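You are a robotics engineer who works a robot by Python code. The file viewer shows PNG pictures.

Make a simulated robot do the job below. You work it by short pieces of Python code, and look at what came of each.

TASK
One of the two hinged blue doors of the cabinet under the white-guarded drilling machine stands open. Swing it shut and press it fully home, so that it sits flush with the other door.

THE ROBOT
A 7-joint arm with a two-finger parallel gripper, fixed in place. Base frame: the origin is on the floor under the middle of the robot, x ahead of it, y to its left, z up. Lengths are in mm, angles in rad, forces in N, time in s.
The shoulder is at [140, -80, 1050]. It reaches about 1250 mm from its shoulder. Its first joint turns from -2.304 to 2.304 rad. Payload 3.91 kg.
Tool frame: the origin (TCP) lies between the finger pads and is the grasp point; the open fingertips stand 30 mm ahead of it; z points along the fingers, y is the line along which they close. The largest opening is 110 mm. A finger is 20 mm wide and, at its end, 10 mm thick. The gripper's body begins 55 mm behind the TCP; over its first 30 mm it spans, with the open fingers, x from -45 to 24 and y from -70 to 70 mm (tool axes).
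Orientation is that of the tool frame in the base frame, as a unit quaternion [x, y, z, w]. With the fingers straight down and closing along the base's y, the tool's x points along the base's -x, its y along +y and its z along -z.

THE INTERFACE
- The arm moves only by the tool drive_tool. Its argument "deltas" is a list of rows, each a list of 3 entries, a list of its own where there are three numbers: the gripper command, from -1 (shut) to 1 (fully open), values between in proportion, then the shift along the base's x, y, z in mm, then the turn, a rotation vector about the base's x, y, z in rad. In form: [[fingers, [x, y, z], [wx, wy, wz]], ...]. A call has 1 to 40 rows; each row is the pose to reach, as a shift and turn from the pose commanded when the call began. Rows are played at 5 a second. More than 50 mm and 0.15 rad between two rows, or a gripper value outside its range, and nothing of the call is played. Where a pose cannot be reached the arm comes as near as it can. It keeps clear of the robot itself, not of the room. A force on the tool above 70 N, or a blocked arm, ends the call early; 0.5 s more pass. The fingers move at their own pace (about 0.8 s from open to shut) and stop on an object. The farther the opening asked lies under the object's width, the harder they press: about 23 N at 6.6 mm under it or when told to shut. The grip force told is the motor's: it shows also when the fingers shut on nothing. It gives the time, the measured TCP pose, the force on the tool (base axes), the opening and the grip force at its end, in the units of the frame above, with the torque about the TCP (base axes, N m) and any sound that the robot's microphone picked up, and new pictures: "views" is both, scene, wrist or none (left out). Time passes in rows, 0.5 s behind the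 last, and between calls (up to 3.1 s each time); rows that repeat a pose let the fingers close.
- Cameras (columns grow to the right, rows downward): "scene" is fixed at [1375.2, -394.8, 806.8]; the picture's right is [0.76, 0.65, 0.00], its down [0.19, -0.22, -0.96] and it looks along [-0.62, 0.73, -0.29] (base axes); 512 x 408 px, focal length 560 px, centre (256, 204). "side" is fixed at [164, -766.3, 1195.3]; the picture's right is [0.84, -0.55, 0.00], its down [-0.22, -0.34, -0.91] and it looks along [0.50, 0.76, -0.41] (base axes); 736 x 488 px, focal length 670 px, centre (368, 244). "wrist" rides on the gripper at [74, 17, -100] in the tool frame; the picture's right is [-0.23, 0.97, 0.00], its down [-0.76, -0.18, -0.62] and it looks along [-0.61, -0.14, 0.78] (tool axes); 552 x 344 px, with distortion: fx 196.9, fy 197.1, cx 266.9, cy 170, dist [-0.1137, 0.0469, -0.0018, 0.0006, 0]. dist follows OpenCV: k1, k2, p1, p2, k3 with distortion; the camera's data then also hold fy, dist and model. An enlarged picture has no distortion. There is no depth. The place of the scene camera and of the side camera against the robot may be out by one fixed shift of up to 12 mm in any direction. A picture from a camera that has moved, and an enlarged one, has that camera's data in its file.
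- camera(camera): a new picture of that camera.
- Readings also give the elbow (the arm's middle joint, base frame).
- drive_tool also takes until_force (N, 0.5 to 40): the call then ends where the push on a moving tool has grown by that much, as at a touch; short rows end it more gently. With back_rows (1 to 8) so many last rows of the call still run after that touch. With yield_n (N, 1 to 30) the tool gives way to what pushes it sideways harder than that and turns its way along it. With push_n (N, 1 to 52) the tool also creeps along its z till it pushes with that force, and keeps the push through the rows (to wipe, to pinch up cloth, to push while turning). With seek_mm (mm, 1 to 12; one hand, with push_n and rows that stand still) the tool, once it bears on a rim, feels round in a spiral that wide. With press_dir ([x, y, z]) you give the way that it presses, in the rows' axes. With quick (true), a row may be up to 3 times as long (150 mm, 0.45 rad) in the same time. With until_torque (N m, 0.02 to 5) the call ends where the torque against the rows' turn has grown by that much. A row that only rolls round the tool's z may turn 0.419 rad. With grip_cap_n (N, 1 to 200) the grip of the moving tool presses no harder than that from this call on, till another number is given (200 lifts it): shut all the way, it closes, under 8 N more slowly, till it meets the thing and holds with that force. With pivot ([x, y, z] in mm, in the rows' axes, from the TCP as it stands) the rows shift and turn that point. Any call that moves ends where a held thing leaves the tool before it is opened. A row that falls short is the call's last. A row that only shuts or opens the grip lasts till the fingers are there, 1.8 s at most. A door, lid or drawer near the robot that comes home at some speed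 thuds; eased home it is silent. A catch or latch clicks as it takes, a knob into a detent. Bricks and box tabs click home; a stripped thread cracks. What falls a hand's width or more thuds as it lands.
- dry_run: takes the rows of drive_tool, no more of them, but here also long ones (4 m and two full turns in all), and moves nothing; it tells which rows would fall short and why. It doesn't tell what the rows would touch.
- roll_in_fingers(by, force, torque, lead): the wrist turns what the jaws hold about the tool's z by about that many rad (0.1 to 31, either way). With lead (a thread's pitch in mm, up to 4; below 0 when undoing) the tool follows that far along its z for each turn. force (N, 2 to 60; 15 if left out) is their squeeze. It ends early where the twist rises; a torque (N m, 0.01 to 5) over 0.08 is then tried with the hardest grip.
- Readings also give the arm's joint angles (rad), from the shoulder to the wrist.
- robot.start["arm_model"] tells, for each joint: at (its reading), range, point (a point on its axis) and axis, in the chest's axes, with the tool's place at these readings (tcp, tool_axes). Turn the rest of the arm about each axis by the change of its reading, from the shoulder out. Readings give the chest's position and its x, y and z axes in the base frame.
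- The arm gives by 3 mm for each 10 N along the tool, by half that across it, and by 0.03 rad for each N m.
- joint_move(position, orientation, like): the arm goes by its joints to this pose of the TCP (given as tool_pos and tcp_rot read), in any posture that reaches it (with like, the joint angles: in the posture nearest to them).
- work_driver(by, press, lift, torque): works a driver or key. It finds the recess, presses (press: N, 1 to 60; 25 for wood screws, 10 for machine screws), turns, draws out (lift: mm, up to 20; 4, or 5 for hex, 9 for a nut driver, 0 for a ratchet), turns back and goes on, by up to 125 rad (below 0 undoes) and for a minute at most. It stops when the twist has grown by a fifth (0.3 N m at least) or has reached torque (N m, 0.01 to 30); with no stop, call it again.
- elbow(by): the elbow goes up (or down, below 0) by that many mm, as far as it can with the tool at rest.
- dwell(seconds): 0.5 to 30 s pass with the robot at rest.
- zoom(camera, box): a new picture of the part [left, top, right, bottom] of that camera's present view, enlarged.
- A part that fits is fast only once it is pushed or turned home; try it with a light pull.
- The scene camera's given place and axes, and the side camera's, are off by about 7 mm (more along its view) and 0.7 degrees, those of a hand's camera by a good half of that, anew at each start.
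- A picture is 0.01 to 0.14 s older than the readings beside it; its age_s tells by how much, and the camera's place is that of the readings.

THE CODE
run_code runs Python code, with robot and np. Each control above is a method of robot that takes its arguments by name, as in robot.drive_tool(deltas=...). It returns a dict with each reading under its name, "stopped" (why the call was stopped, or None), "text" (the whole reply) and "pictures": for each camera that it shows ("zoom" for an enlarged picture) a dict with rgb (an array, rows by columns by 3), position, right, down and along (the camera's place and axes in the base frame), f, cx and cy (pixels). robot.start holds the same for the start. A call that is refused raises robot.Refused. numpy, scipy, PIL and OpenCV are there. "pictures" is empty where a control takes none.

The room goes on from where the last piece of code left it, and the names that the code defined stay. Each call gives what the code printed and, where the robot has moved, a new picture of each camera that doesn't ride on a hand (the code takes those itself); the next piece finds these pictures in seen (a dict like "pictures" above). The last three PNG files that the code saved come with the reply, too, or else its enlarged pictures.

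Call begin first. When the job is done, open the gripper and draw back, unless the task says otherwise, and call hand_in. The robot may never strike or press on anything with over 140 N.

Request:
begin()

```text
The code runs in /workdir/runs/start0.
clock: 0.0
tool_pos: [284.8, 347.2, 719.8]
tcp_rot: [0.001, 1.0, 0.0, 0.0]
ft_force: [0.9, -0.2, 0.5]
moment: [-0.02, 0.04, 0.01]
width: 110.0
gripper_force: 0.0
joint angles: [-1.548, 0.766, -0.328, 2.386, 1.501, 0.225, -0.19]
elbow: [165.0, 325.5, 1408.2]
chest position: [140.7, -0.2, 1049.9]
chest axes: [[1.0, -0.0004, 0.0], [0.0004, 1.0, 0.0], [0.0, 0.0, 1.0]]
at 0 s; pictures: scene, side
```

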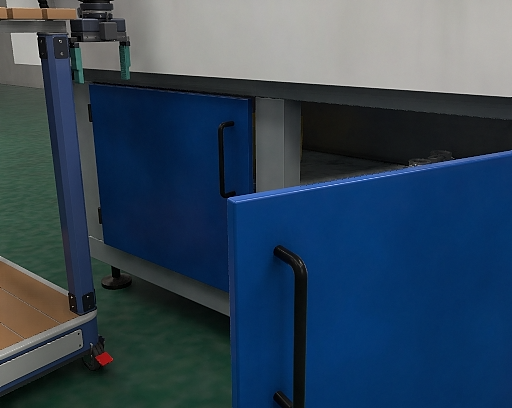

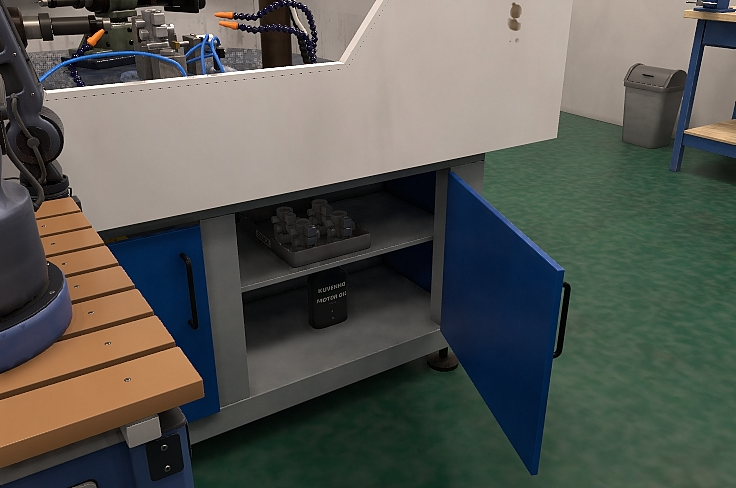

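```python
import pprint
s=robot.start
for k,v in s.items():
    if k not in('pictures',): print(k, v)
for k,p in s['pictures'].items():
    print(k,{a:b for a,b in p.items() if a!='rgb'})
from PIL import Image
r=robot.camera(camera='wrist')
p=r['pictures']['wrist']; print({a:b for a,b in p.items() if a!='rgb'})
Image.fromarray(p['rgb']).resize((1104,688),Image.LANCZOS).save('w.png')
Image.fromarray(s['pictures']['scene']['rgb']).resize((1536,1224),Image.LANCZOS).save('sc.png')
Image.fromarray(s['pictures']['side']['rgb']).resize((1472,976),Image.LANCZOS).save('si.png')
```

```text
stopped None
text clock: 0.0
tool_pos: [284.8, 347.2, 719.8]
tcp_rot: [0.001, 1.0, 0.0, 0.0]
ft_force: [0.9, -0.2, 0.5]
moment: [-0.02, 0.04, 0.01]
width: 110.0
gripper_force: 0.0
joint angles: [-1.548, 0.766, -0.328, 2.386, 1.501, 0.225, -0.19]
elbow: [165.0, 325.5, 1408.2]
chest position: [140.7, -0.2, 1049.9]
chest axes: [[1.0, -0.0004, 0.0], [0.0004, 1.0, 0.0], [0.0, 0.0, 1.0]]
clock 0.0
tool_pos [284.8, 347.2, 719.8]
tcp_rot [0.001, 1.0, 0.0, 0.0]
ft_force [0.9, -0.2, 0.5]
moment [-0.02, 0.04, 0.01]
width 110.0
gripper_force 0.0
joint angles [-1.548, 0.766, -0.328, 2.386, 1.501, 0.225, -0.19]
elbow [165.0, 325.5, 1408.2]
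chest position [140.7, -0.2, 1049.9]
chest axes [[1.0, -0.0004, 0.0], [0.0004, 1.0, 0.0], [0.0, 0.0, 1.0]]
arm_model {'at': [-1.54828, 0.7669, -0.32777, 2.38587, 1.50081, 0.22585, -0.19059], 'range': [[-2.25147, 2.25147], [-1.46608, 2.05949], [-2.56563, 2.56563], [0.03491, 2.56563], [-2.86234, 2.86234], [-2.00713, 2.00713], [-3.00197, 3.00197]], 'point': [[0.0, -80.0, -169.8], [0.0, -80.0, 0.2], [2.5, 32.5, 117.0], [23.4, 325.2, 360.3], [70.0, 361.5, 205.4], [144.7, 347.1, -125.5], [144.7, 347.1, -195.5]], 'axis': [[0.0, 0.0, -1.0], [-0.9997, 0.0225, 0.0], [0.0156, 0.6937, 0.7201], [-0.9413, 0.2532, -0.2235], [0.22, -0.0424, -0.9746], [0.1897, 0.9818, 0.0001], [0.0001, 0.0001, -1.0]], 'slides': [False, False, False, False, False, False, False], 'tcp': [144.7, 347.1, -330.5], 'tool_axes': [[-1.0, 0.0003, -0.0001], [0.0003, 1.0, 0.0001], [0.0001, 0.0001, -1.0]]}
scene {'position': array([1375.2, -394.8,  806.8]), 'right': array([0.7601, 0.6498, 0.    ]), 'down': array([ 0.1898, -0.222 , -0.9564]), 'along': array([-0.6214,  0.727 , -0.2921]), 'f': 560.5, 'cx': 256.0, 'cy': 204.0, 'age_s': 0.035}
wrist {'position': array([213.1, 365.1, 818.8]), 'right': array([0.2294, 0.9734, 0.    ]), 'down': array([ 0.7619, -0.1795,  0.6224]), 'along': array([ 0.6057, -0.1428, -0.7828]), 'f': 196.9, 'cx': 266.9, 'cy': 170.0, 'fy': 197.1, 'dist': array([-0.1137,  0.0469, -0.0018,  0.0006,  0.    ]), 'model': 'radial', 'age_s': 0.026}
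side {'position': array([ 164. , -766.3, 1195.3]), 'right': array([ 0.8369, -0.5474,  0.    ]), 'down': array([-0.2233, -0.3414, -0.913 ]), 'along': array([ 0.4998,  0.764 , -0.4079]), 'f': 670.4, 'cx': 368.0, 'cy': 244.0, 'age_s': 0.039}
{'position': array([213.1, 365.1, 818.8]), 'right': array([0.2294, 0.9734, 0.    ]), 'down': array([ 0.7619, -0.1795,  0.6224]), 'along': array([ 0.6057, -0.1428, -0.7828]), 'f': 196.9, 'cx': 266.9, 'cy': 170.0, 'fy': 197.1, 'dist': array([-0.1137,  0.0469, -0.0018,  0.0006,  0.    ]), 'model': 'radial', 'age_s': 0.026}
at 0 s; pictures: w.png, sc.png, si.png
```

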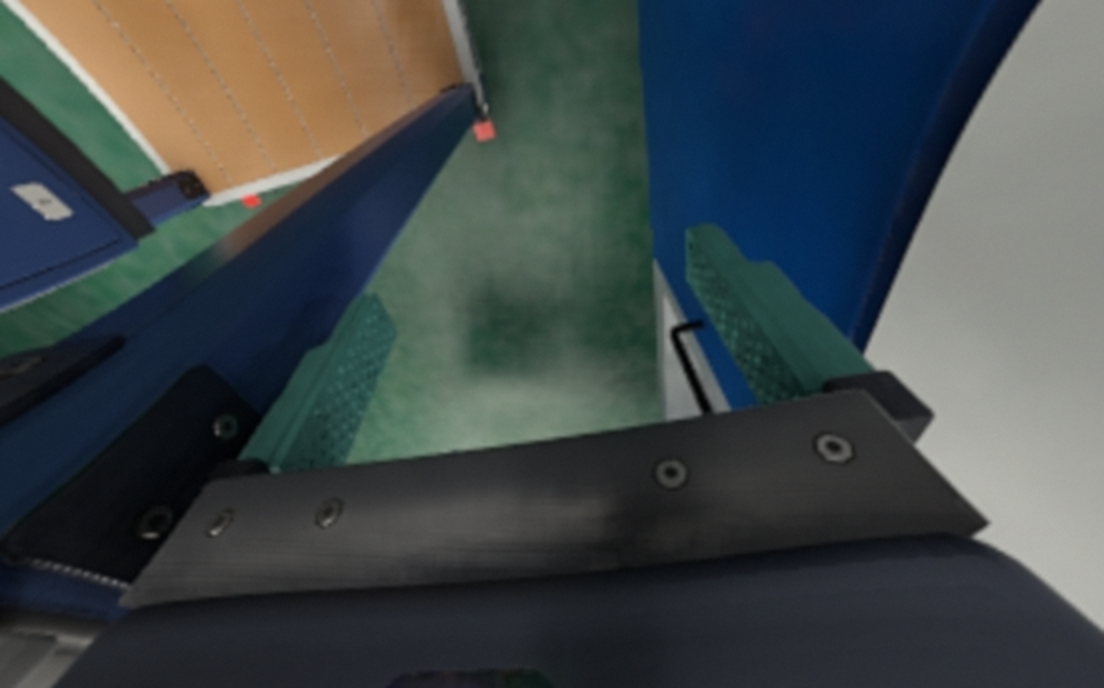

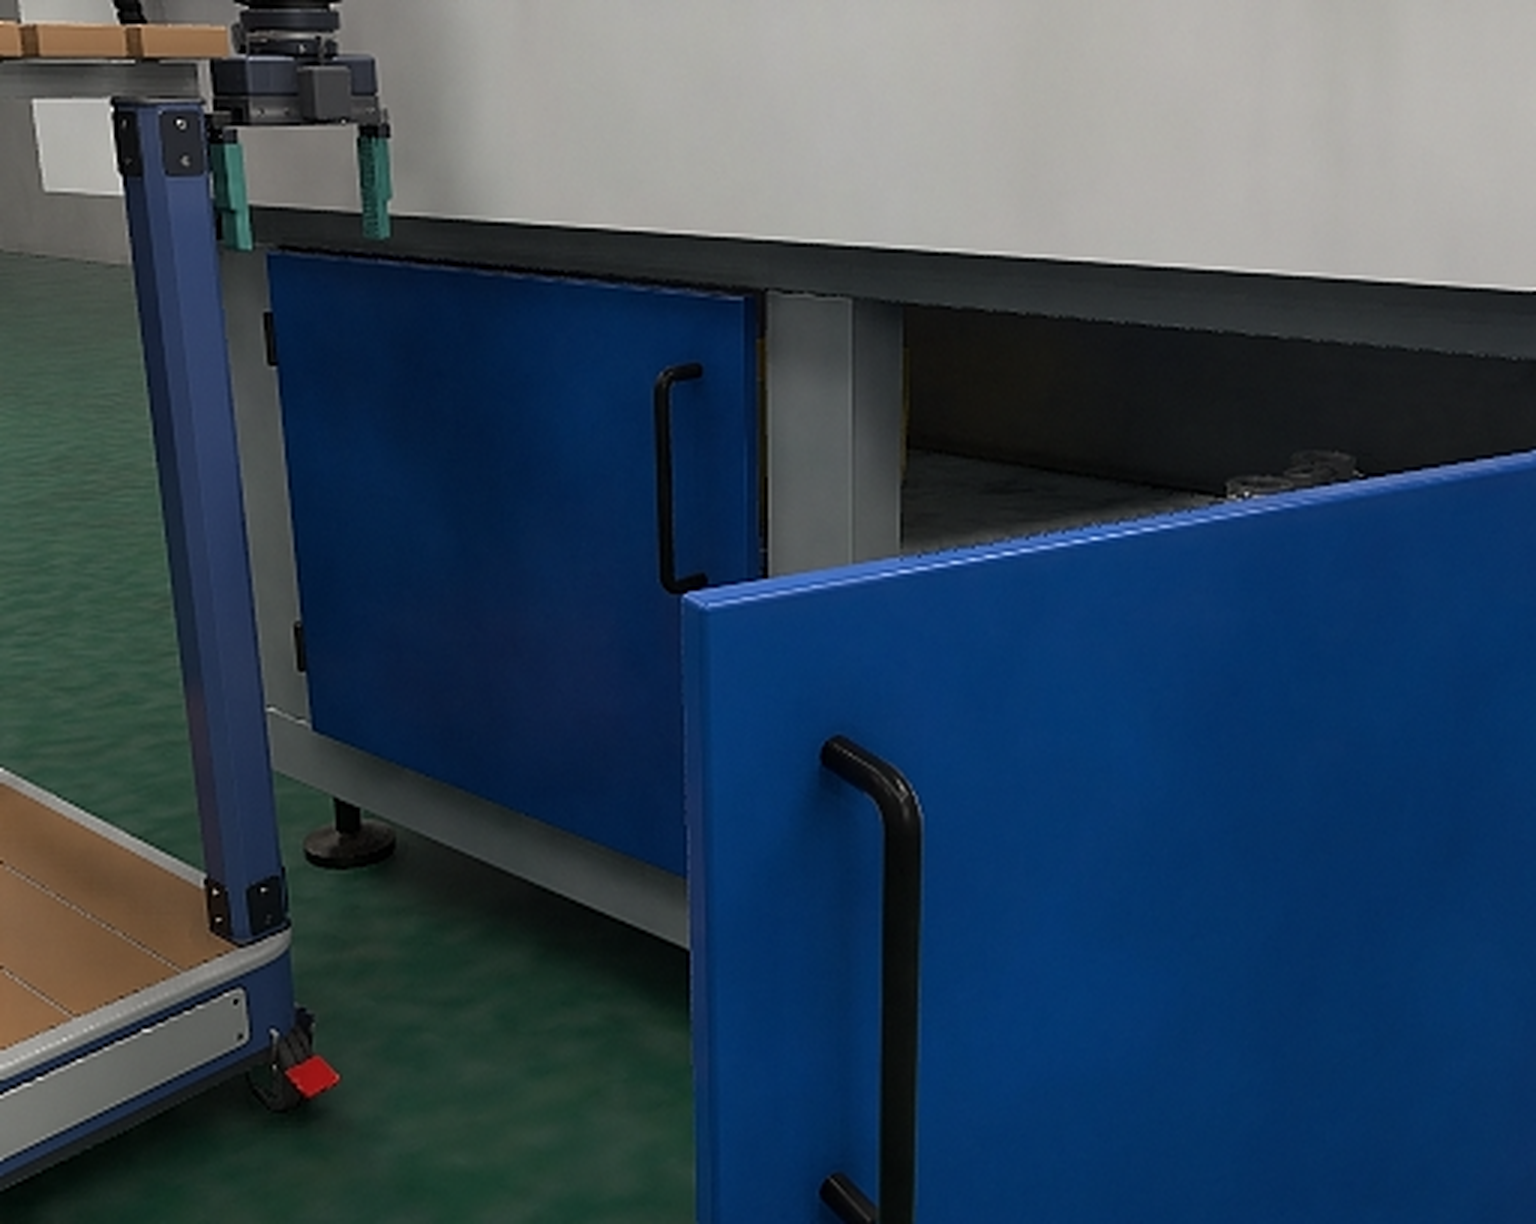

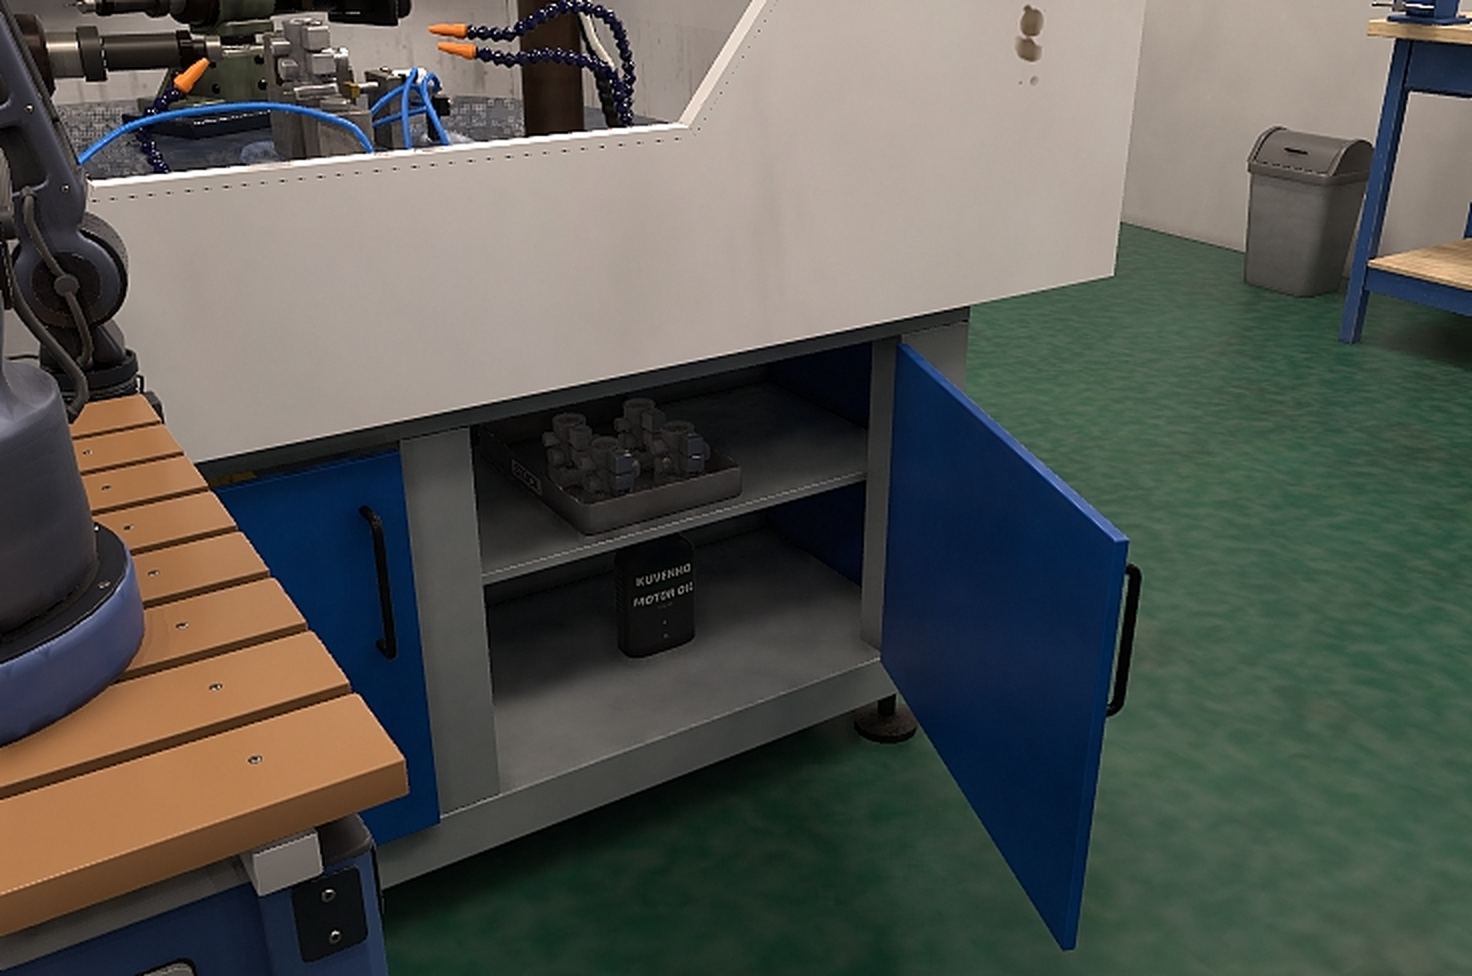

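```python
np.set_printoptions(precision=1,suppress=True)
SC=s['pictures']['scene']; SI=s['pictures']['side']
def ray(p,u,v):
    if 'dist' in p and p.get('dist') is not None:
        import cv2
        K=np.array([[p['f'],0,p['cx']],[0,p.get('fy',p['f']),p['cy']],[0,0,1]])
        x,y=cv2.undistortPointsIter(np.array([[[u,v]]],float),K,np.array(p['dist'],float),None,None,(3,100,1e-9))[0,0]
    else:
        x=(u-p['cx'])/p['f']; y=(v-p['cy'])/p['f']
    d=np.array(p['along'])+x*np.array(p['right'])+y*np.array(p['down'])
    return np.array(p['position'],float),d/np.linalg.norm(d)
def tri(*rays):
    A=np.zeros((3,3));b=np.zeros(3)
    for o,d in rays:
        M=np.eye(3)-np.outer(d,d);A+=M;b+=M@o
    x=np.linalg.solve(A,b)
    return x,[round(float(np.linalg.norm(np.cross(x-o,d))),1) for o,d in rays]
def proj(p,X):
    d=np.array(X,float)-p['position']; z=d@p['along']
    return np.array([p['cx']+p['f']*(d@p['right'])/z,p['cy']+p['f']*(d@p['down'])/z])
def onplane(r,ax,val):
    o,d=r; return o+d*(val-o[ax])/d[ax]
pts={'door top outer':((707,607),(1128,540)),'door top inner':((684,595),(1115,543)),
'Lhandle top':((697,370),(364,511)),'Lhandle bot':((702,580),(381,646)),'Ldoor TR':((745,297),(399,451)),
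'post TR':((852,297),(469,428)),'Rhandle bend':((908,795),(1136,568))}
for k,(a,b) in pts.items():
    print(k,*tri(ray(SC,a[0]/3,a[1]/3),ray(SI,b[0]/2,b[1]/2)))
print('fingers',proj(SC,[284.8,347.2+60,690])*3,proj(SC,[284.8,347.2-60,690])*3)
for nm,box in (('side',[420,140,600,300]),):
    robot.zoom(camera=nm,box=box)
robot.zoom(camera='side',box=[160,190,280,430])
robot.zoom(camera='scene',box=[200,70,320,210])
```

```text
door top outer [1055.   -49.8  661.6] [3.3, 3.3]
door top inner [1042.   -46.2  661.3] [3.9, 3.9]
Lhandle top [533.3 506.  610.2] [6.5, 6.5]
Lhandle bot [533.4 507.4 448.4] [7.8, 7.8]
Ldoor TR [578.4 508.7 666.3] [6.3, 6.3]
post TR [662.8 522.9 670.3] [7.3, 7.3]
Rhandle bend [1107.6  -20.7  606.4] [4.1, 4.1]
fingers [368.4 257.1] [231.  268.5]
at 0 s; pictures: 003_zoom.png, 004_zoom.png, 005_zoom.png
```

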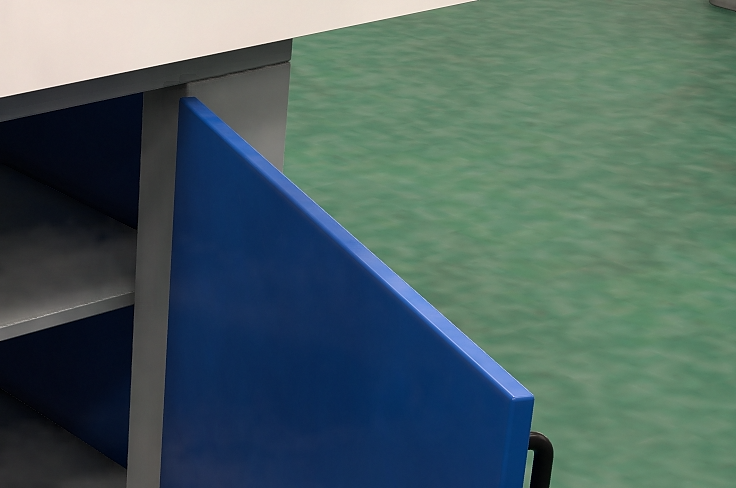

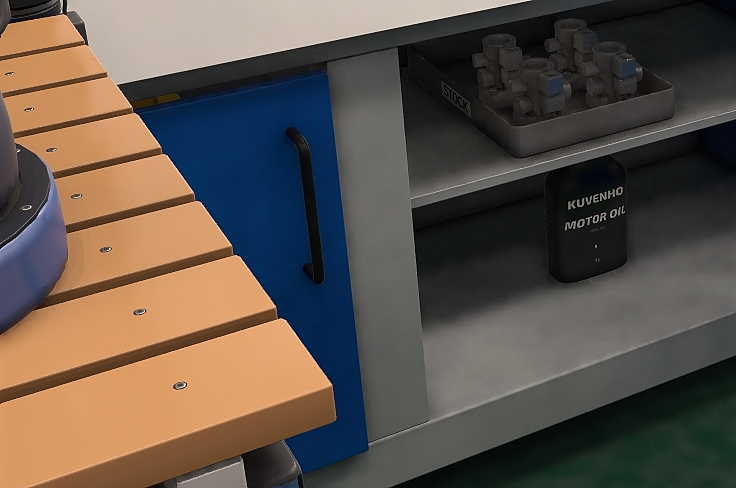

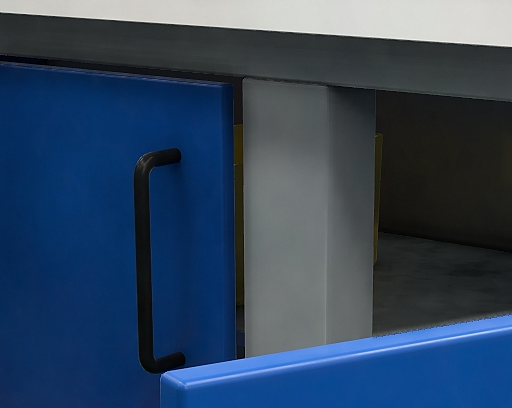

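```python
def zs(u,v,box,W=736,H=488):  # zoomed
    pass
print('hinge top', onplane(ray(SI,897/2,345/2),2,664), onplane(ray(SI,905/2,343/2),2,664))
print('free top', onplane(ray(SI,1115/2,543/2),2,664),onplane(ray(SI,1128/2,540/2),2,664))
for y in (510,525):
  print('y',y)
  for k,(u,v) in {'hinge top':(897,345),'hinge bot':(882,660),'postR top':(469,428),'postL top':(399,438),'postR bot':(498,793),'postL bot':(440,812),'Ldoor TR':(399,451),'Ldoor BR':(439,823),'rpost L':(872,343),'rpost R':(969,320)}.items():
    print(k,onplane(ray(SI,u/2,v/2),1,y))
  for k,(u,v) in {'Ldoor TL':(268,252),'Ldoor BL':(313,730),'LdoorTR':(745,297),'postL':(765,292),'postR':(852,297)}.items():
    print('sc',k,onplane(ray(SC,u/3,v/3),1,y))
# left door top edge at z 664
print('Ldoor top', [onplane(ray(SC,u/3,v/3),2,666) for u,v in((268,252),(745,297))], [onplane(ray(SI,u/2,v/2),2,666) for u,v in((220,490),(399,451))])
# guard lower edge
for z in (690,700,710,720,730,740):
    print(z,[onplane(ray(SC,u/3,v/3),2,z) for u,v in((400,215),(1536,290))],[onplane(ray(SI,u/2,v/2),2,z) for u,v in((200,463),(1114,275))])
print('cart', [onplane(ray(SI,u/2,v/2),2,z) for z in (830,850,870) for u,v in((406,760),(143,395))])
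print('cart', tri(ray(SC,228/3,27/3),ray(SI,143/2,395/2)))
```

```text
hinge top [1231.8  490.7  664. ] [1245.7  491.5  664. ]
free top [1031.5  -56.2  664. ] [1045.9  -58.3  664. ]
y 510
hinge top [1248.2  510.   655.8]
hinge bot [1250.4  510.   180.9]
postR top [657.  510.  667.9]
postL top [579.7 510.  673.4]
postR bot [653.4 510.  192.5]
postL bot [579.3 510.  195.5]
Ldoor TR [578.1 510.  659.1]
Ldoor BR [576.6 510.  180.6]
rpost L [1206.5  510.   665.9]
rpost R [1371.4  510.   668.9]
sc Ldoor TL [ -7.  510.  670.9]
sc Ldoor BL [  0.5 510.  200. ]
sc LdoorTR [580.4 510.  672.3]
sc postL [599.1 510.  677.1]
sc postR [676.  510.  679.2]
y 525
hinge top [1261.   525.   649.5]
hinge bot [1263.1  525.   169. ]
postR top [662.8 525.  661.7]
postL top [584.6 525.  667.3]
postR bot [659.2 525.  180.8]
postL bot [584.2 525.  183.8]
Ldoor TR [583.  525.  652.8]
Ldoor BR [581.5 525.  168.6]
rpost L [1218.7  525.   659.7]
rpost R [1385.6  525.   662.7]
sc Ldoor TL [-30.  525.  668.6]
sc Ldoor BL [-22.3 525.  189.9]
sc LdoorTR [567.2 525.  670.1]
sc postL [586.2 525.  675. ]
sc postR [664.5 525.  677.1]
Ldoor top [array([-56.4, 542.3, 666. ]), array([543.2, 552.3, 666. ])] [array([393.4, 493.6, 666. ]), array([572.8, 493.7, 666. ])]
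690 [array([-91.6, 727.8, 690. ]), array([1042.3,  748.3,  690. ])] [array([383. , 512.5, 690. ]), array([1646.5,  509.9,  690. ])]
700 [array([ 34. , 631.7, 700. ]), array([1070.8,  650.4,  700. ])] [array([378.7, 487.2, 700. ]), array([1617.2,  484.7,  700. ])]
710 [array([159.5, 535.6, 710. ]), array([1099.3,  552.6,  710. ])] [array([374.3, 461.9, 710. ]), array([1587.8,  459.4,  710. ])]
720 [array([285.1, 439.5, 720. ]), array([1127.8,  454.7,  720. ])] [array([370. , 436.5, 720. ]), array([1558.5,  434.2,  720. ])]
730 [array([410.7, 343.4, 730. ]), array([1156.3,  356.8,  730. ])] [array([365.7, 411.2, 730. ]), array([1529.2,  408.9,  730. ])]
740 [array([536.3, 247.3, 740. ]), array([1184.8,  259. ,  740. ])] [array([361.3, 385.9, 740. ]), array([1499.8,  383.7,  740. ])]
cart [array([ 317.1, -255.4,  830. ]), array([317.9, 325.4, 830. ]), array([ 308.7, -283.4,  850. ]), array([309.5, 265.7, 850. ]), array([ 300.3, -311.4,  870. ]), array([301. , 205.9, 870. ])]
cart (array([312.7, 282.6, 848.9]), [4.5, 4.5])
at 0 s; pictures: none, as the robot has not moved
```

```python
from scipy.spatial.transform import Rotation as Rot, Slerp
state={'p':np.array(s['tool_pos'],float),'R':Rot.from_quat(s['tcp_rot']),'g':1.0}
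def show(r):
    print({k:r.get(k) for k in ('clock','tool_pos','tcp_rot','ft_force','moment','width','joint angles','elbow','stopped')})
def upd(r):
    state['p']=np.array(r['tool_pos'],float); state['R']=Rot.from_quat(r['tcp_rot'])
def rows_to(way,g=None,step=30,astep=0.1):
    g=state['g'] if g is None else g
    p0,R0=state['p'],state['R']; rows=[]; pa,Ra=p0,R0
    for pb,Rb in way:
        pb=np.array(pb,float); Rb=Ra if Rb is None else Rb
        n=max(1,int(np.ceil(max(np.linalg.norm(pb-pa)/step,(Rb*Ra.inv()).magnitude()/astep))))
        sl=Slerp([0,1],Rot.concatenate([Ra,Rb]))
        for i in range(1,n+1):
            t=i/n
            rows.append([g,[float(x) for x in pa+(pb-pa)*t-p0],[float(x) for x in (sl(t)*R0.inv()).as_rotvec()]])
        pa,Ra=pb,Rb
    return rows
rows=rows_to([([450,345,720],None),([560,250,800],None),([620,150,860],None)],g=1.0,step=25)
d=robot.dry_run(deltas=rows); print(d['text'])
```

```text
every row is in reach
at 0 s; pictures: scene, side
```

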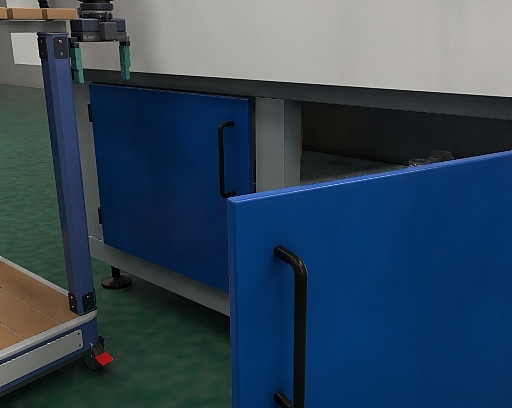

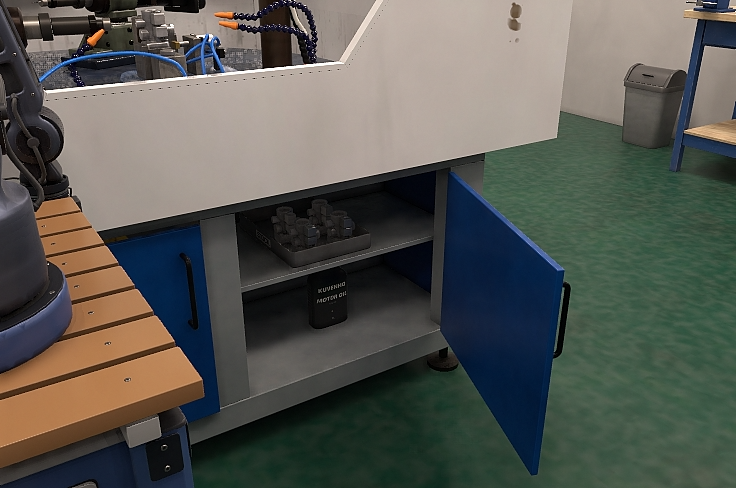

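```python
rows=rows_to([([450,347,720],None)],g=1.0,step=15)
r=robot.drive_tool(deltas=rows,until_force=10,views='wrist'); show(r); upd(r)
Image.fromarray(r['pictures']['wrist']['rgb']).resize((1104,688),Image.LANCZOS).save('w.png')
```

```text
{'clock': 7.2, 'tool_pos': [450.6, 348.4, 719.9], 'tcp_rot': [0.001, 1.0, 0.0, 0.0], 'ft_force': [-0.2, -0.6, 0.0], 'moment': [0.0, 0.01, -0.01], 'width': 110.0, 'joint angles': [-1.391, 0.846, -0.51, 2.222, 1.223, 0.4, -0.161], 'elbow': [236.5, 339.0, 1380.4], 'stopped': None}
at 7 s; pictures: scene, side, w.png
```

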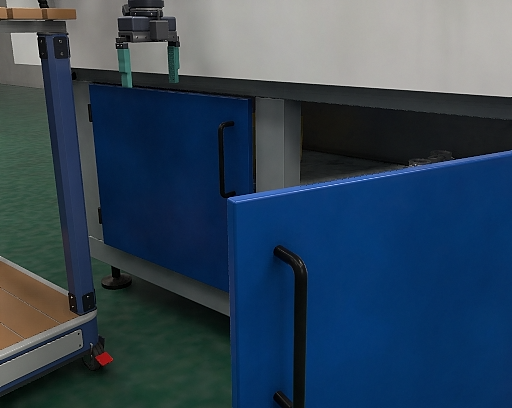

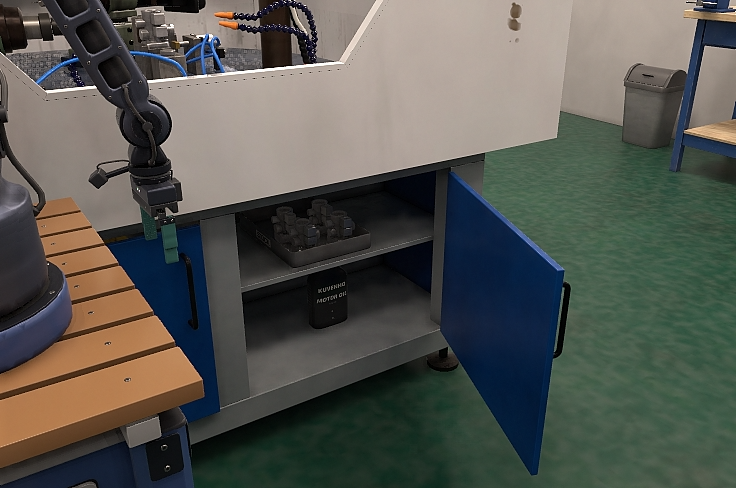

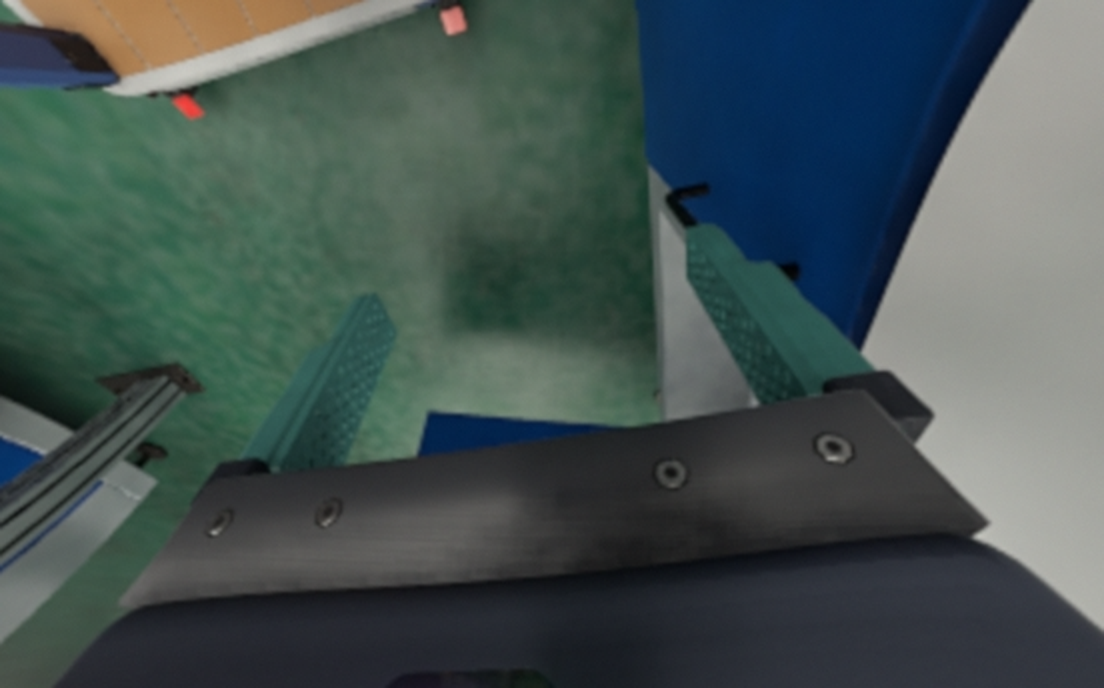

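```python
W=r['pictures']['wrist']
print('post foot',onplane(ray(W,180/2,378/2),2,0),'machine foot',onplane(ray(W,150/2,452/2),2,0))
print('door bottom corner',onplane(ray(W,429/2,411/2),2,185),onplane(ray(W,620/2,427/2),2,185))
print('Ldoor BR',onplane(ray(W,648/2,165/2),2,185))
rows=rows_to([([600,220,800],None),([800,80,850],None)],g=1.0,step=25)
r=robot.drive_tool(deltas=rows,views='wrist'); show(r); upd(r)
W2=r['pictures']['wrist']
Image.fromarray(r['pictures']['wrist']['rgb']).resize((1104,688),Image.LANCZOS).save('w.png')
```

```text
post foot [ 912.2 -896.2    0. ] machine foot [ 1215.  -1334.8     0. ]
door bottom corner [1028.2  -52.1  185. ] [1195.2  397.3  185. ]
Ldoor BR [572.3 501.  185. ]
{'clock': 11.7, 'tool_pos': [799.8, 78.2, 850.5], 'tcp_rot': [0.001, 1.0, 0.0, -0.001], 'ft_force': [-0.5, -0.5, 0.1], 'moment': [-0.01, -0.02, -0.02], 'width': 110.0, 'joint angles': [-0.84, 0.846, -0.81, 1.899, 0.866, 0.794, -0.459], 'elbow': [446.5, 213.8, 1384.4], 'stopped': None}
at 12 s; pictures: scene, side, w.png
```

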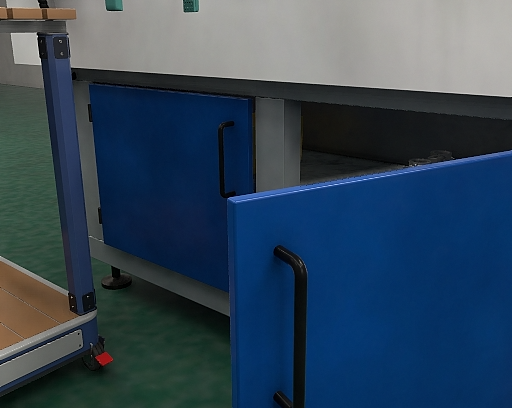

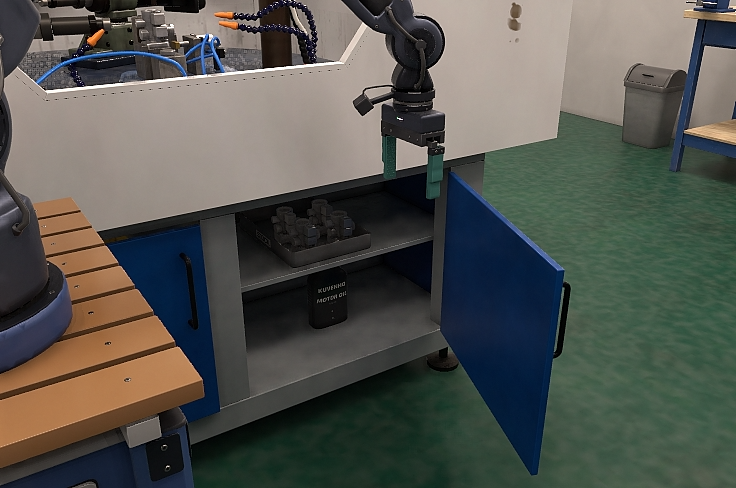

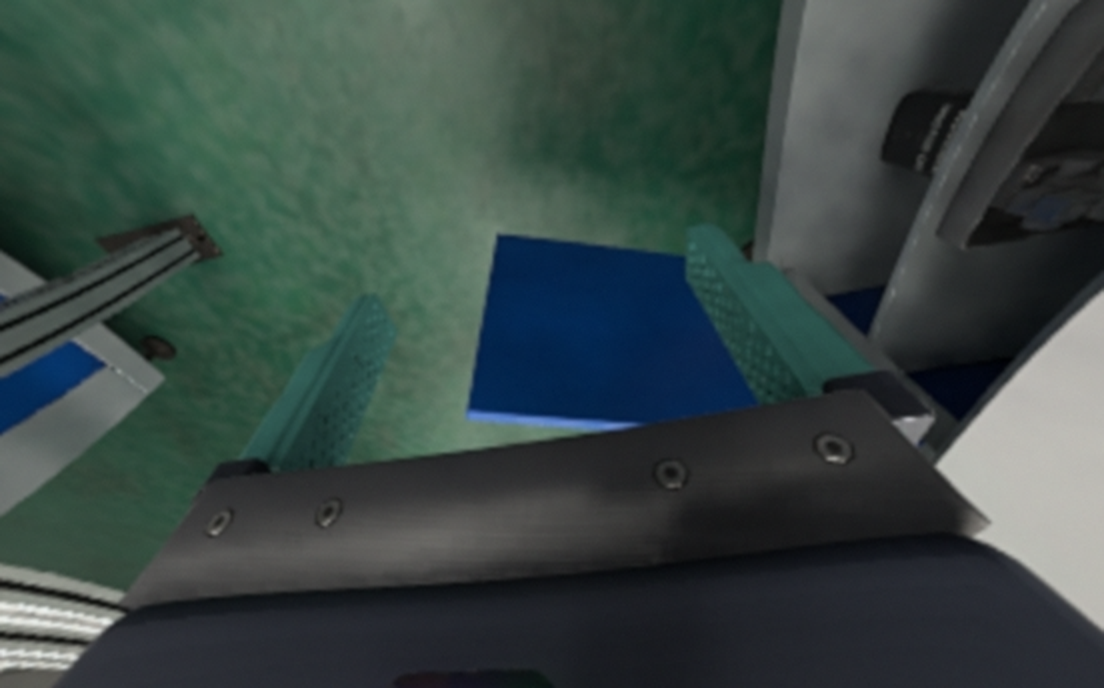

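```python
print('inner top',tri(ray(W2,469/2,410/2),ray(SI,1115/2,543/2),ray(SC,684/3,595/3)))
print('outer top',tri(ray(W2,467/2,419/2),ray(SI,1128/2,540/2),ray(SC,707/3,607/3)))
print('bottom',tri(ray(W2,498/2,234/2),ray(SI,1061/2,947/2),ray(W,429/2,411/2)))
print('top edge',onplane(ray(W2,467/2,419/2),2,662),onplane(ray(W2,610/2,429/2),2,662))
H=np.array([1243.,500.])
def dvec(th): return np.array([-np.cos(th),-np.sin(th)])
def nvec(th): return np.array([np.sin(th),-np.cos(th)])
def Rdown(yaw): return Rot.from_rotvec([0,0,yaw])*Rot.from_quat([0,1,0,0])
th=np.radians(70)
P=H+dvec(th)*470+nvec(th)*50
print(P)
for yaw in (-20,0,160):
    rows=rows_to([([*P,800],Rdown(np.radians(yaw))),([*P,650],None)],g=-1,step=50,astep=0.15)
    print(yaw,robot.dry_run(deltas=rows)['text'])
```

```text
inner top (array([1037.8,  -48.9,  660.5]), [6.9, 1.9, 7.8])
outer top (array([1050.6,  -54.1,  661.5]), [7.9, 0.5, 8.2])
bottom (array([1029. ,  -51.8,  190.6]), [2.3, 6.3, 4.6])
top edge [1042.1  -57.9  662. ] [1096.5   96.8  662. ]
[1129.2   41.2]
-20 every row is in reach
0 every row is in reach
160 every row is in reach
at 12 s; pictures: scene, side
```

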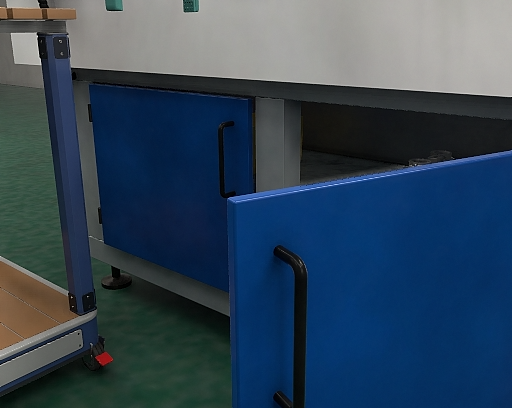

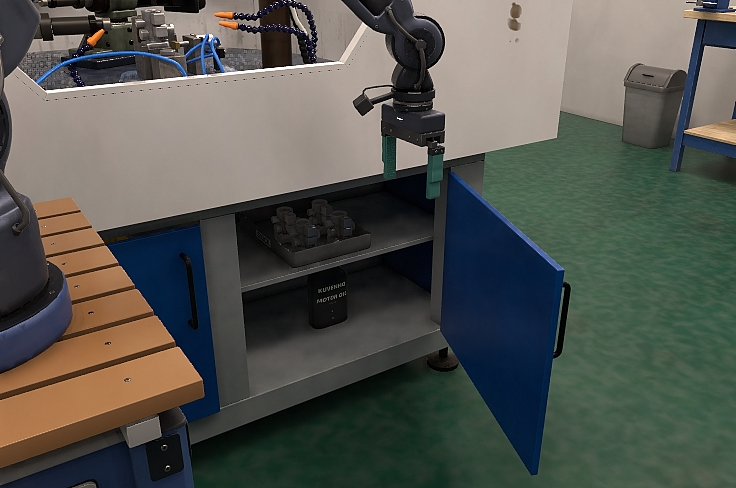

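```python
state['g']=-1.0
rows=rows_to([([*P,760],Rdown(0))],step=25)
r=robot.drive_tool(deltas=rows,views='wrist'); show(r); upd(r)
W3=r['pictures']['wrist']
Image.fromarray(r['pictures']['wrist']['rgb']).resize((1104,688),Image.LANCZOS).save('w.png')
```

```text
{'clock': 15.0, 'tool_pos': [1129.3, 41.3, 759.4], 'tcp_rot': [0.0, 1.0, 0.002, -0.001], 'ft_force': [0.5, 0.7, 0.4], 'moment': [0.01, 0.03, 0.0], 'width': 0.0, 'joint angles': [-0.37, 1.389, -0.756, 0.759, 0.812, 1.201, -0.162], 'elbow': [654.7, 86.4, 1115.7], 'stopped': None}
at 15 s; pictures: scene, side, w.png
```

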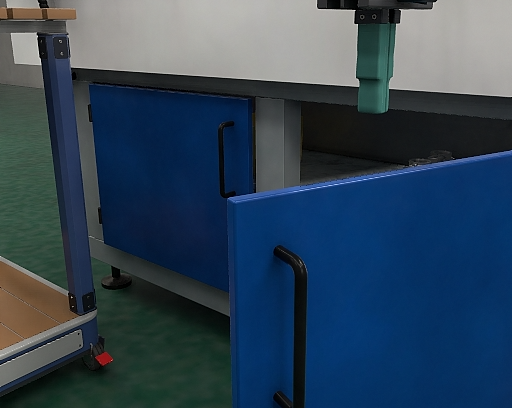

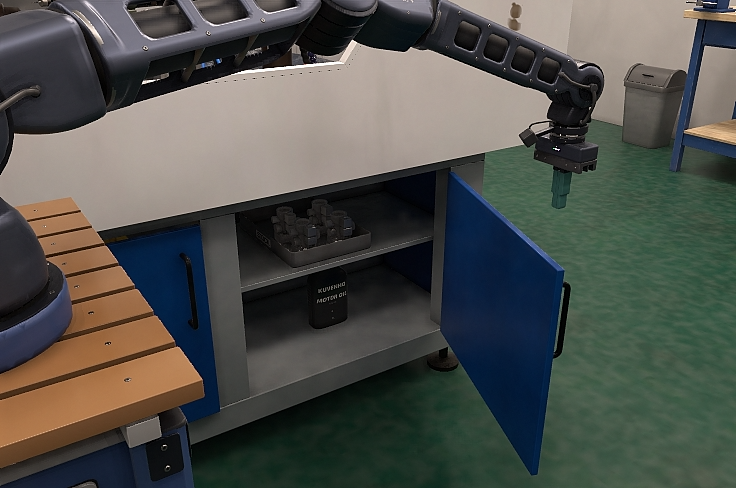

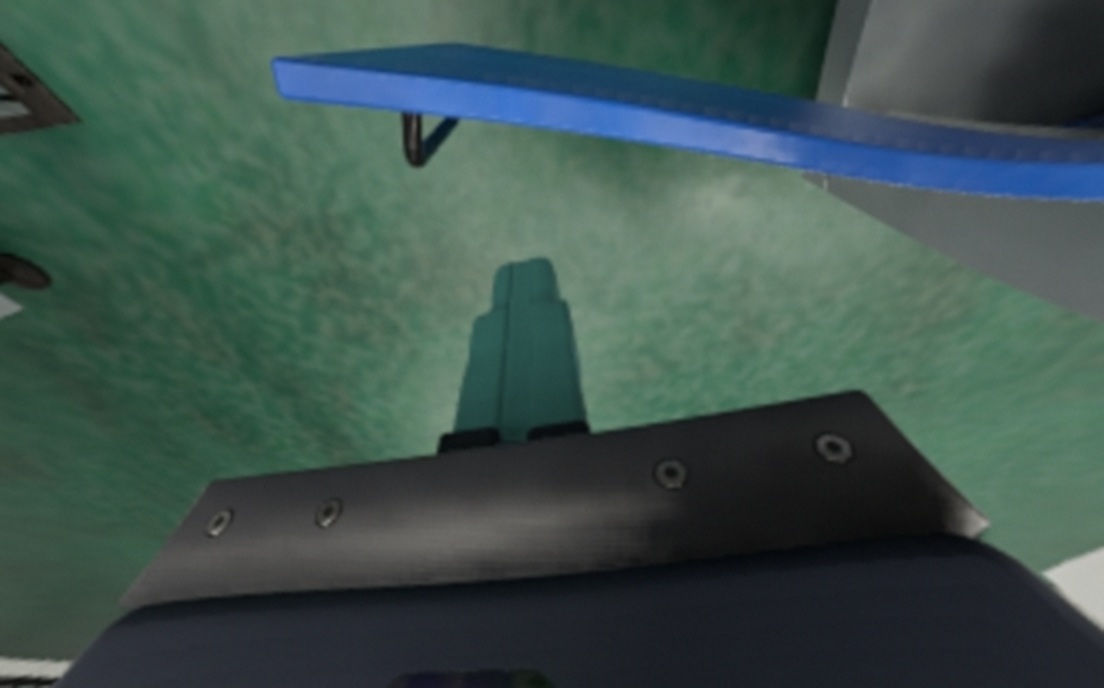

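```python
for u,v in ((280,97),(600,135),(900,188),(1100,201),(272,60)):
    print(onplane(ray(W3,u/2,v/2),2,662))
print(tri(ray(W3,280/2,97/2),ray(W2,467/2,419/2),ray(SI,1128/2,540/2)))
print('tip pred',proj(seen['scene'],[1129.3,41.3,729.4]),proj(seen['side'],[1129.3,41.3,729.4]))
rows=rows_to([([*P,660],Rdown(0))],step=10)
r=robot.drive_tool(deltas=rows,until_force=6,views='wrist'); show(r); upd(r)
W4=r['pictures']['wrist']
Image.fromarray(r['pictures']['wrist']['rgb']).resize((1104,688),Image.LANCZOS).save('w.png')
```

```text
[1046.7  -55.6  662. ]
[1097.2   81.   662. ]
[1154.5  231.7  662. ]
[1187.8  325.8  662. ]
[1034.   -50.6  662. ]
(array([1046. ,  -57.6,  661.4]), [1.5, 2.5, 2.2])
tip pred [365.8 124.9] [558.2 209.7]
{'clock': 19.5, 'tool_pos': [1128.8, 40.8, 659.7], 'tcp_rot': [0.0, 1.0, 0.0, 0.004], 'ft_force': [-0.3, -0.4, -0.5], 'moment': [0.01, -0.01, -0.02], 'width': 0.0, 'joint angles': [-0.342, 1.518, -0.745, 0.67, 0.838, 1.134, -0.14], 'elbow': [659.3, 73.0, 1046.3], 'stopped': None}
at 20 s; pictures: scene, side, w.png
```

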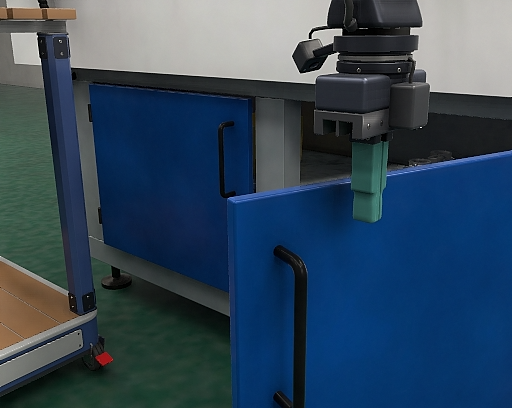

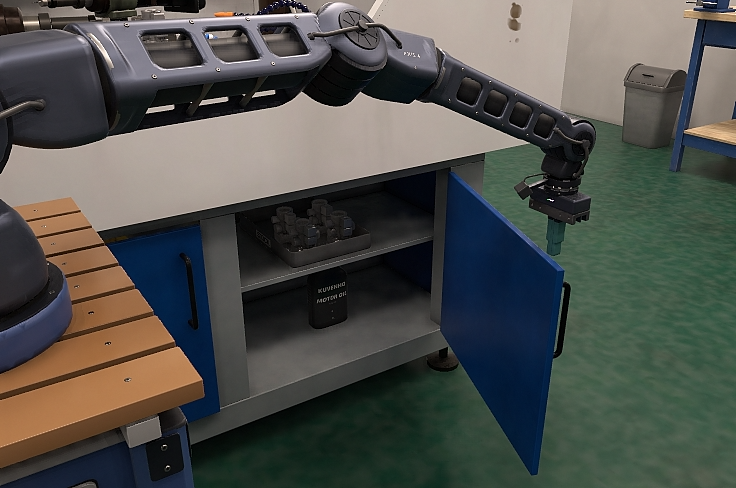

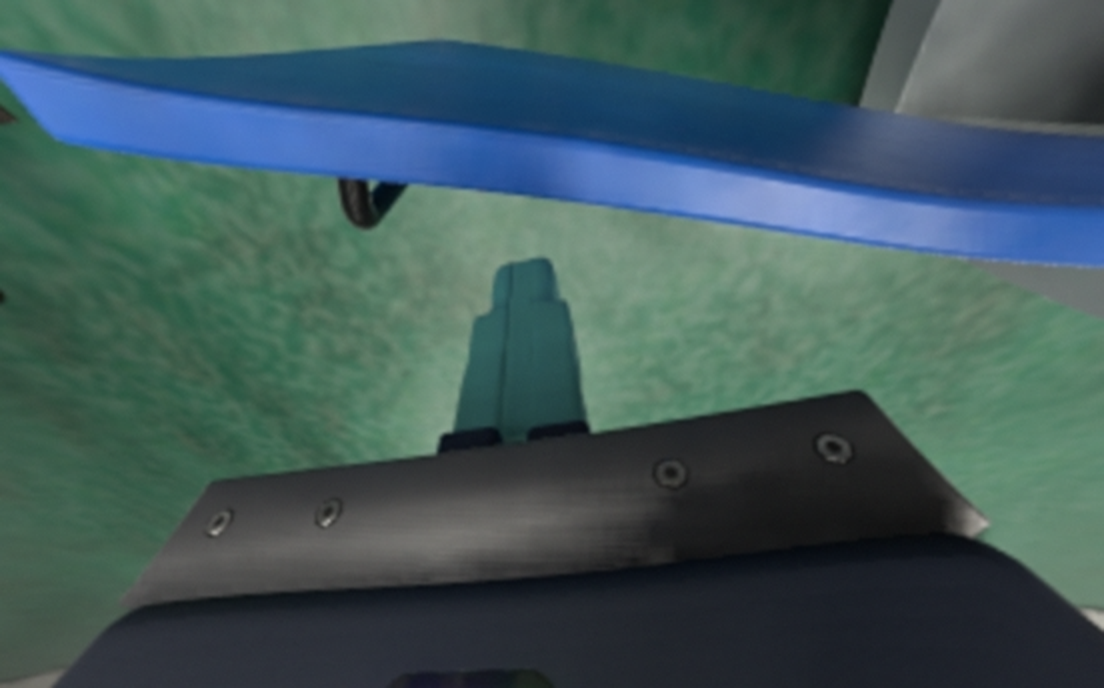

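```python
H=np.array([1248.,502.])
def arcpt(deg,rad=473,off=13,z=658):
    t=np.radians(deg); q=H+dvec(t)*rad+nvec(t)*off; return [q[0],q[1],z]
way=[(arcpt(a),Rdown(0)) for a in np.arange(72,59.9,-1.0)]
rows=rows_to(way,step=10)
r=robot.drive_tool(deltas=rows,until_force=15,views='wrist'); show(r); upd(r); print(r['text'])
W5=r['pictures']['wrist']
Image.fromarray(r['pictures']['wrist']['rgb']).resize((1104,688),Image.LANCZOS).save('w.png')
```

```text
{'clock': 24.6, 'tool_pos': [1023.1, 85.8, 657.7], 'tcp_rot': [-0.001, 1.0, -0.001, -0.002], 'ft_force': [0.2, -0.1, 0.0], 'moment': [0.04, -0.02, 0.01], 'width': 0.0, 'joint angles': [-0.541, 1.344, -0.698, 1.162, 0.894, 0.935, -0.284], 'elbow': [611.7, 171.3, 1137.5], 'stopped': None}
clock: 24.6
tool_pos: [1023.1, 85.8, 657.7]
tcp_rot: [-0.001, 1.0, -0.001, -0.002]
ft_force: [0.2, -0.1, 0.0]
moment: [0.04, -0.02, 0.01]
width: 0.0
gripper_force: 17.5
joint angles: [-0.541, 1.344, -0.698, 1.162, 0.894, 0.935, -0.284]
elbow: [611.7, 171.3, 1137.5]
joints allow a turn about the tool's z of: [3.316, -3.665]
chest position: [140.8, -0.2, 1049.9]
chest axes: [[1.0, -0.0004, -0.0001], [0.0004, 1.0, 0.0], [0.0001, 0.0, 1.0]]
at 25 s; pictures: scene, side, w.png
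```

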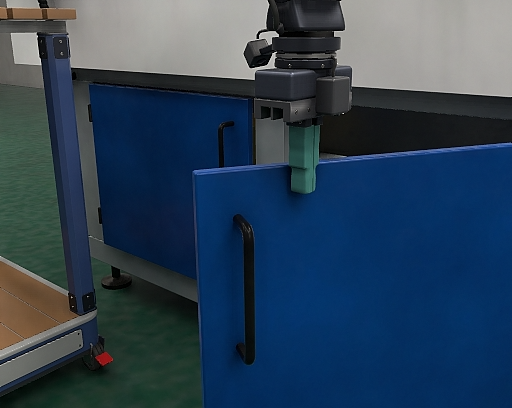

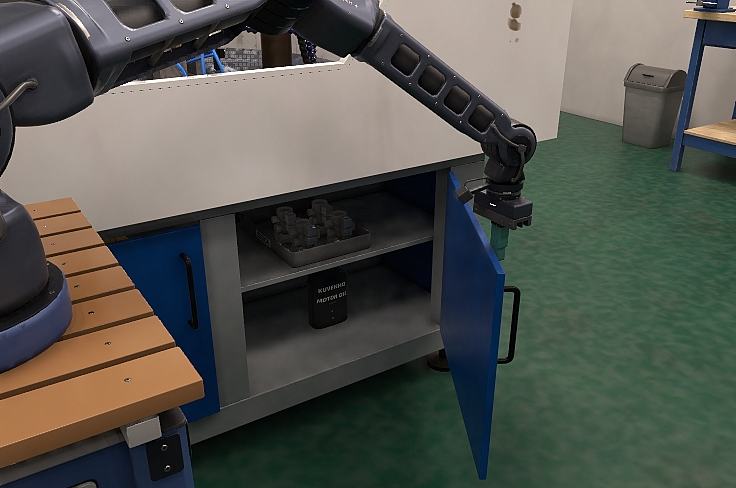

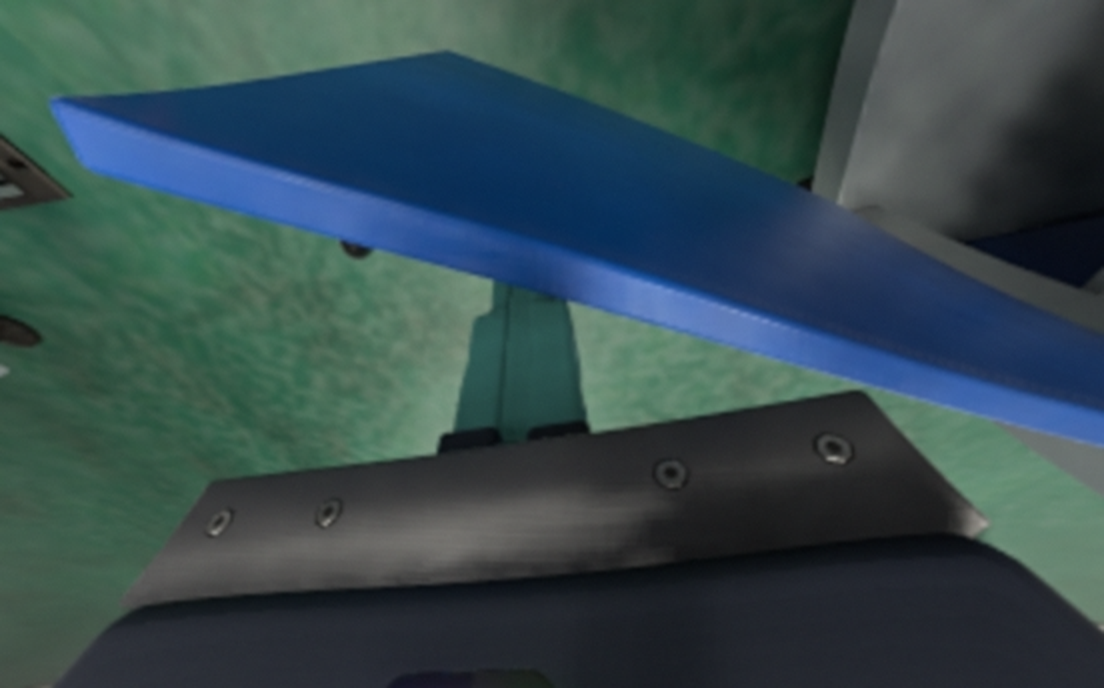

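```python
way=[(arcpt(a),Rdown(0)) for a in np.arange(59,37.9,-1.0)]
rows=rows_to(way,step=10)
r=robot.drive_tool(deltas=rows,until_force=15,views='wrist'); show(r); upd(r)
W6=r['pictures']['wrist']
Image.fromarray(r['pictures']['wrist']['rgb']).resize((1104,688),Image.LANCZOS).save('w.png')
```

```text
{'clock': 32.4, 'tool_pos': [883.7, 200.2, 659.2], 'tcp_rot': [-0.001, 1.0, -0.001, -0.002], 'ft_force': [0.1, 0.4, -0.6], 'moment': [0.03, 0.02, 0.0], 'width': 0.0, 'joint angles': [-0.791, 1.211, -0.658, 1.518, 0.972, 0.768, -0.29], 'elbow': [522.6, 268.2, 1206.4], 'stopped': None}
at 32 s; pictures: scene, side, w.png
```

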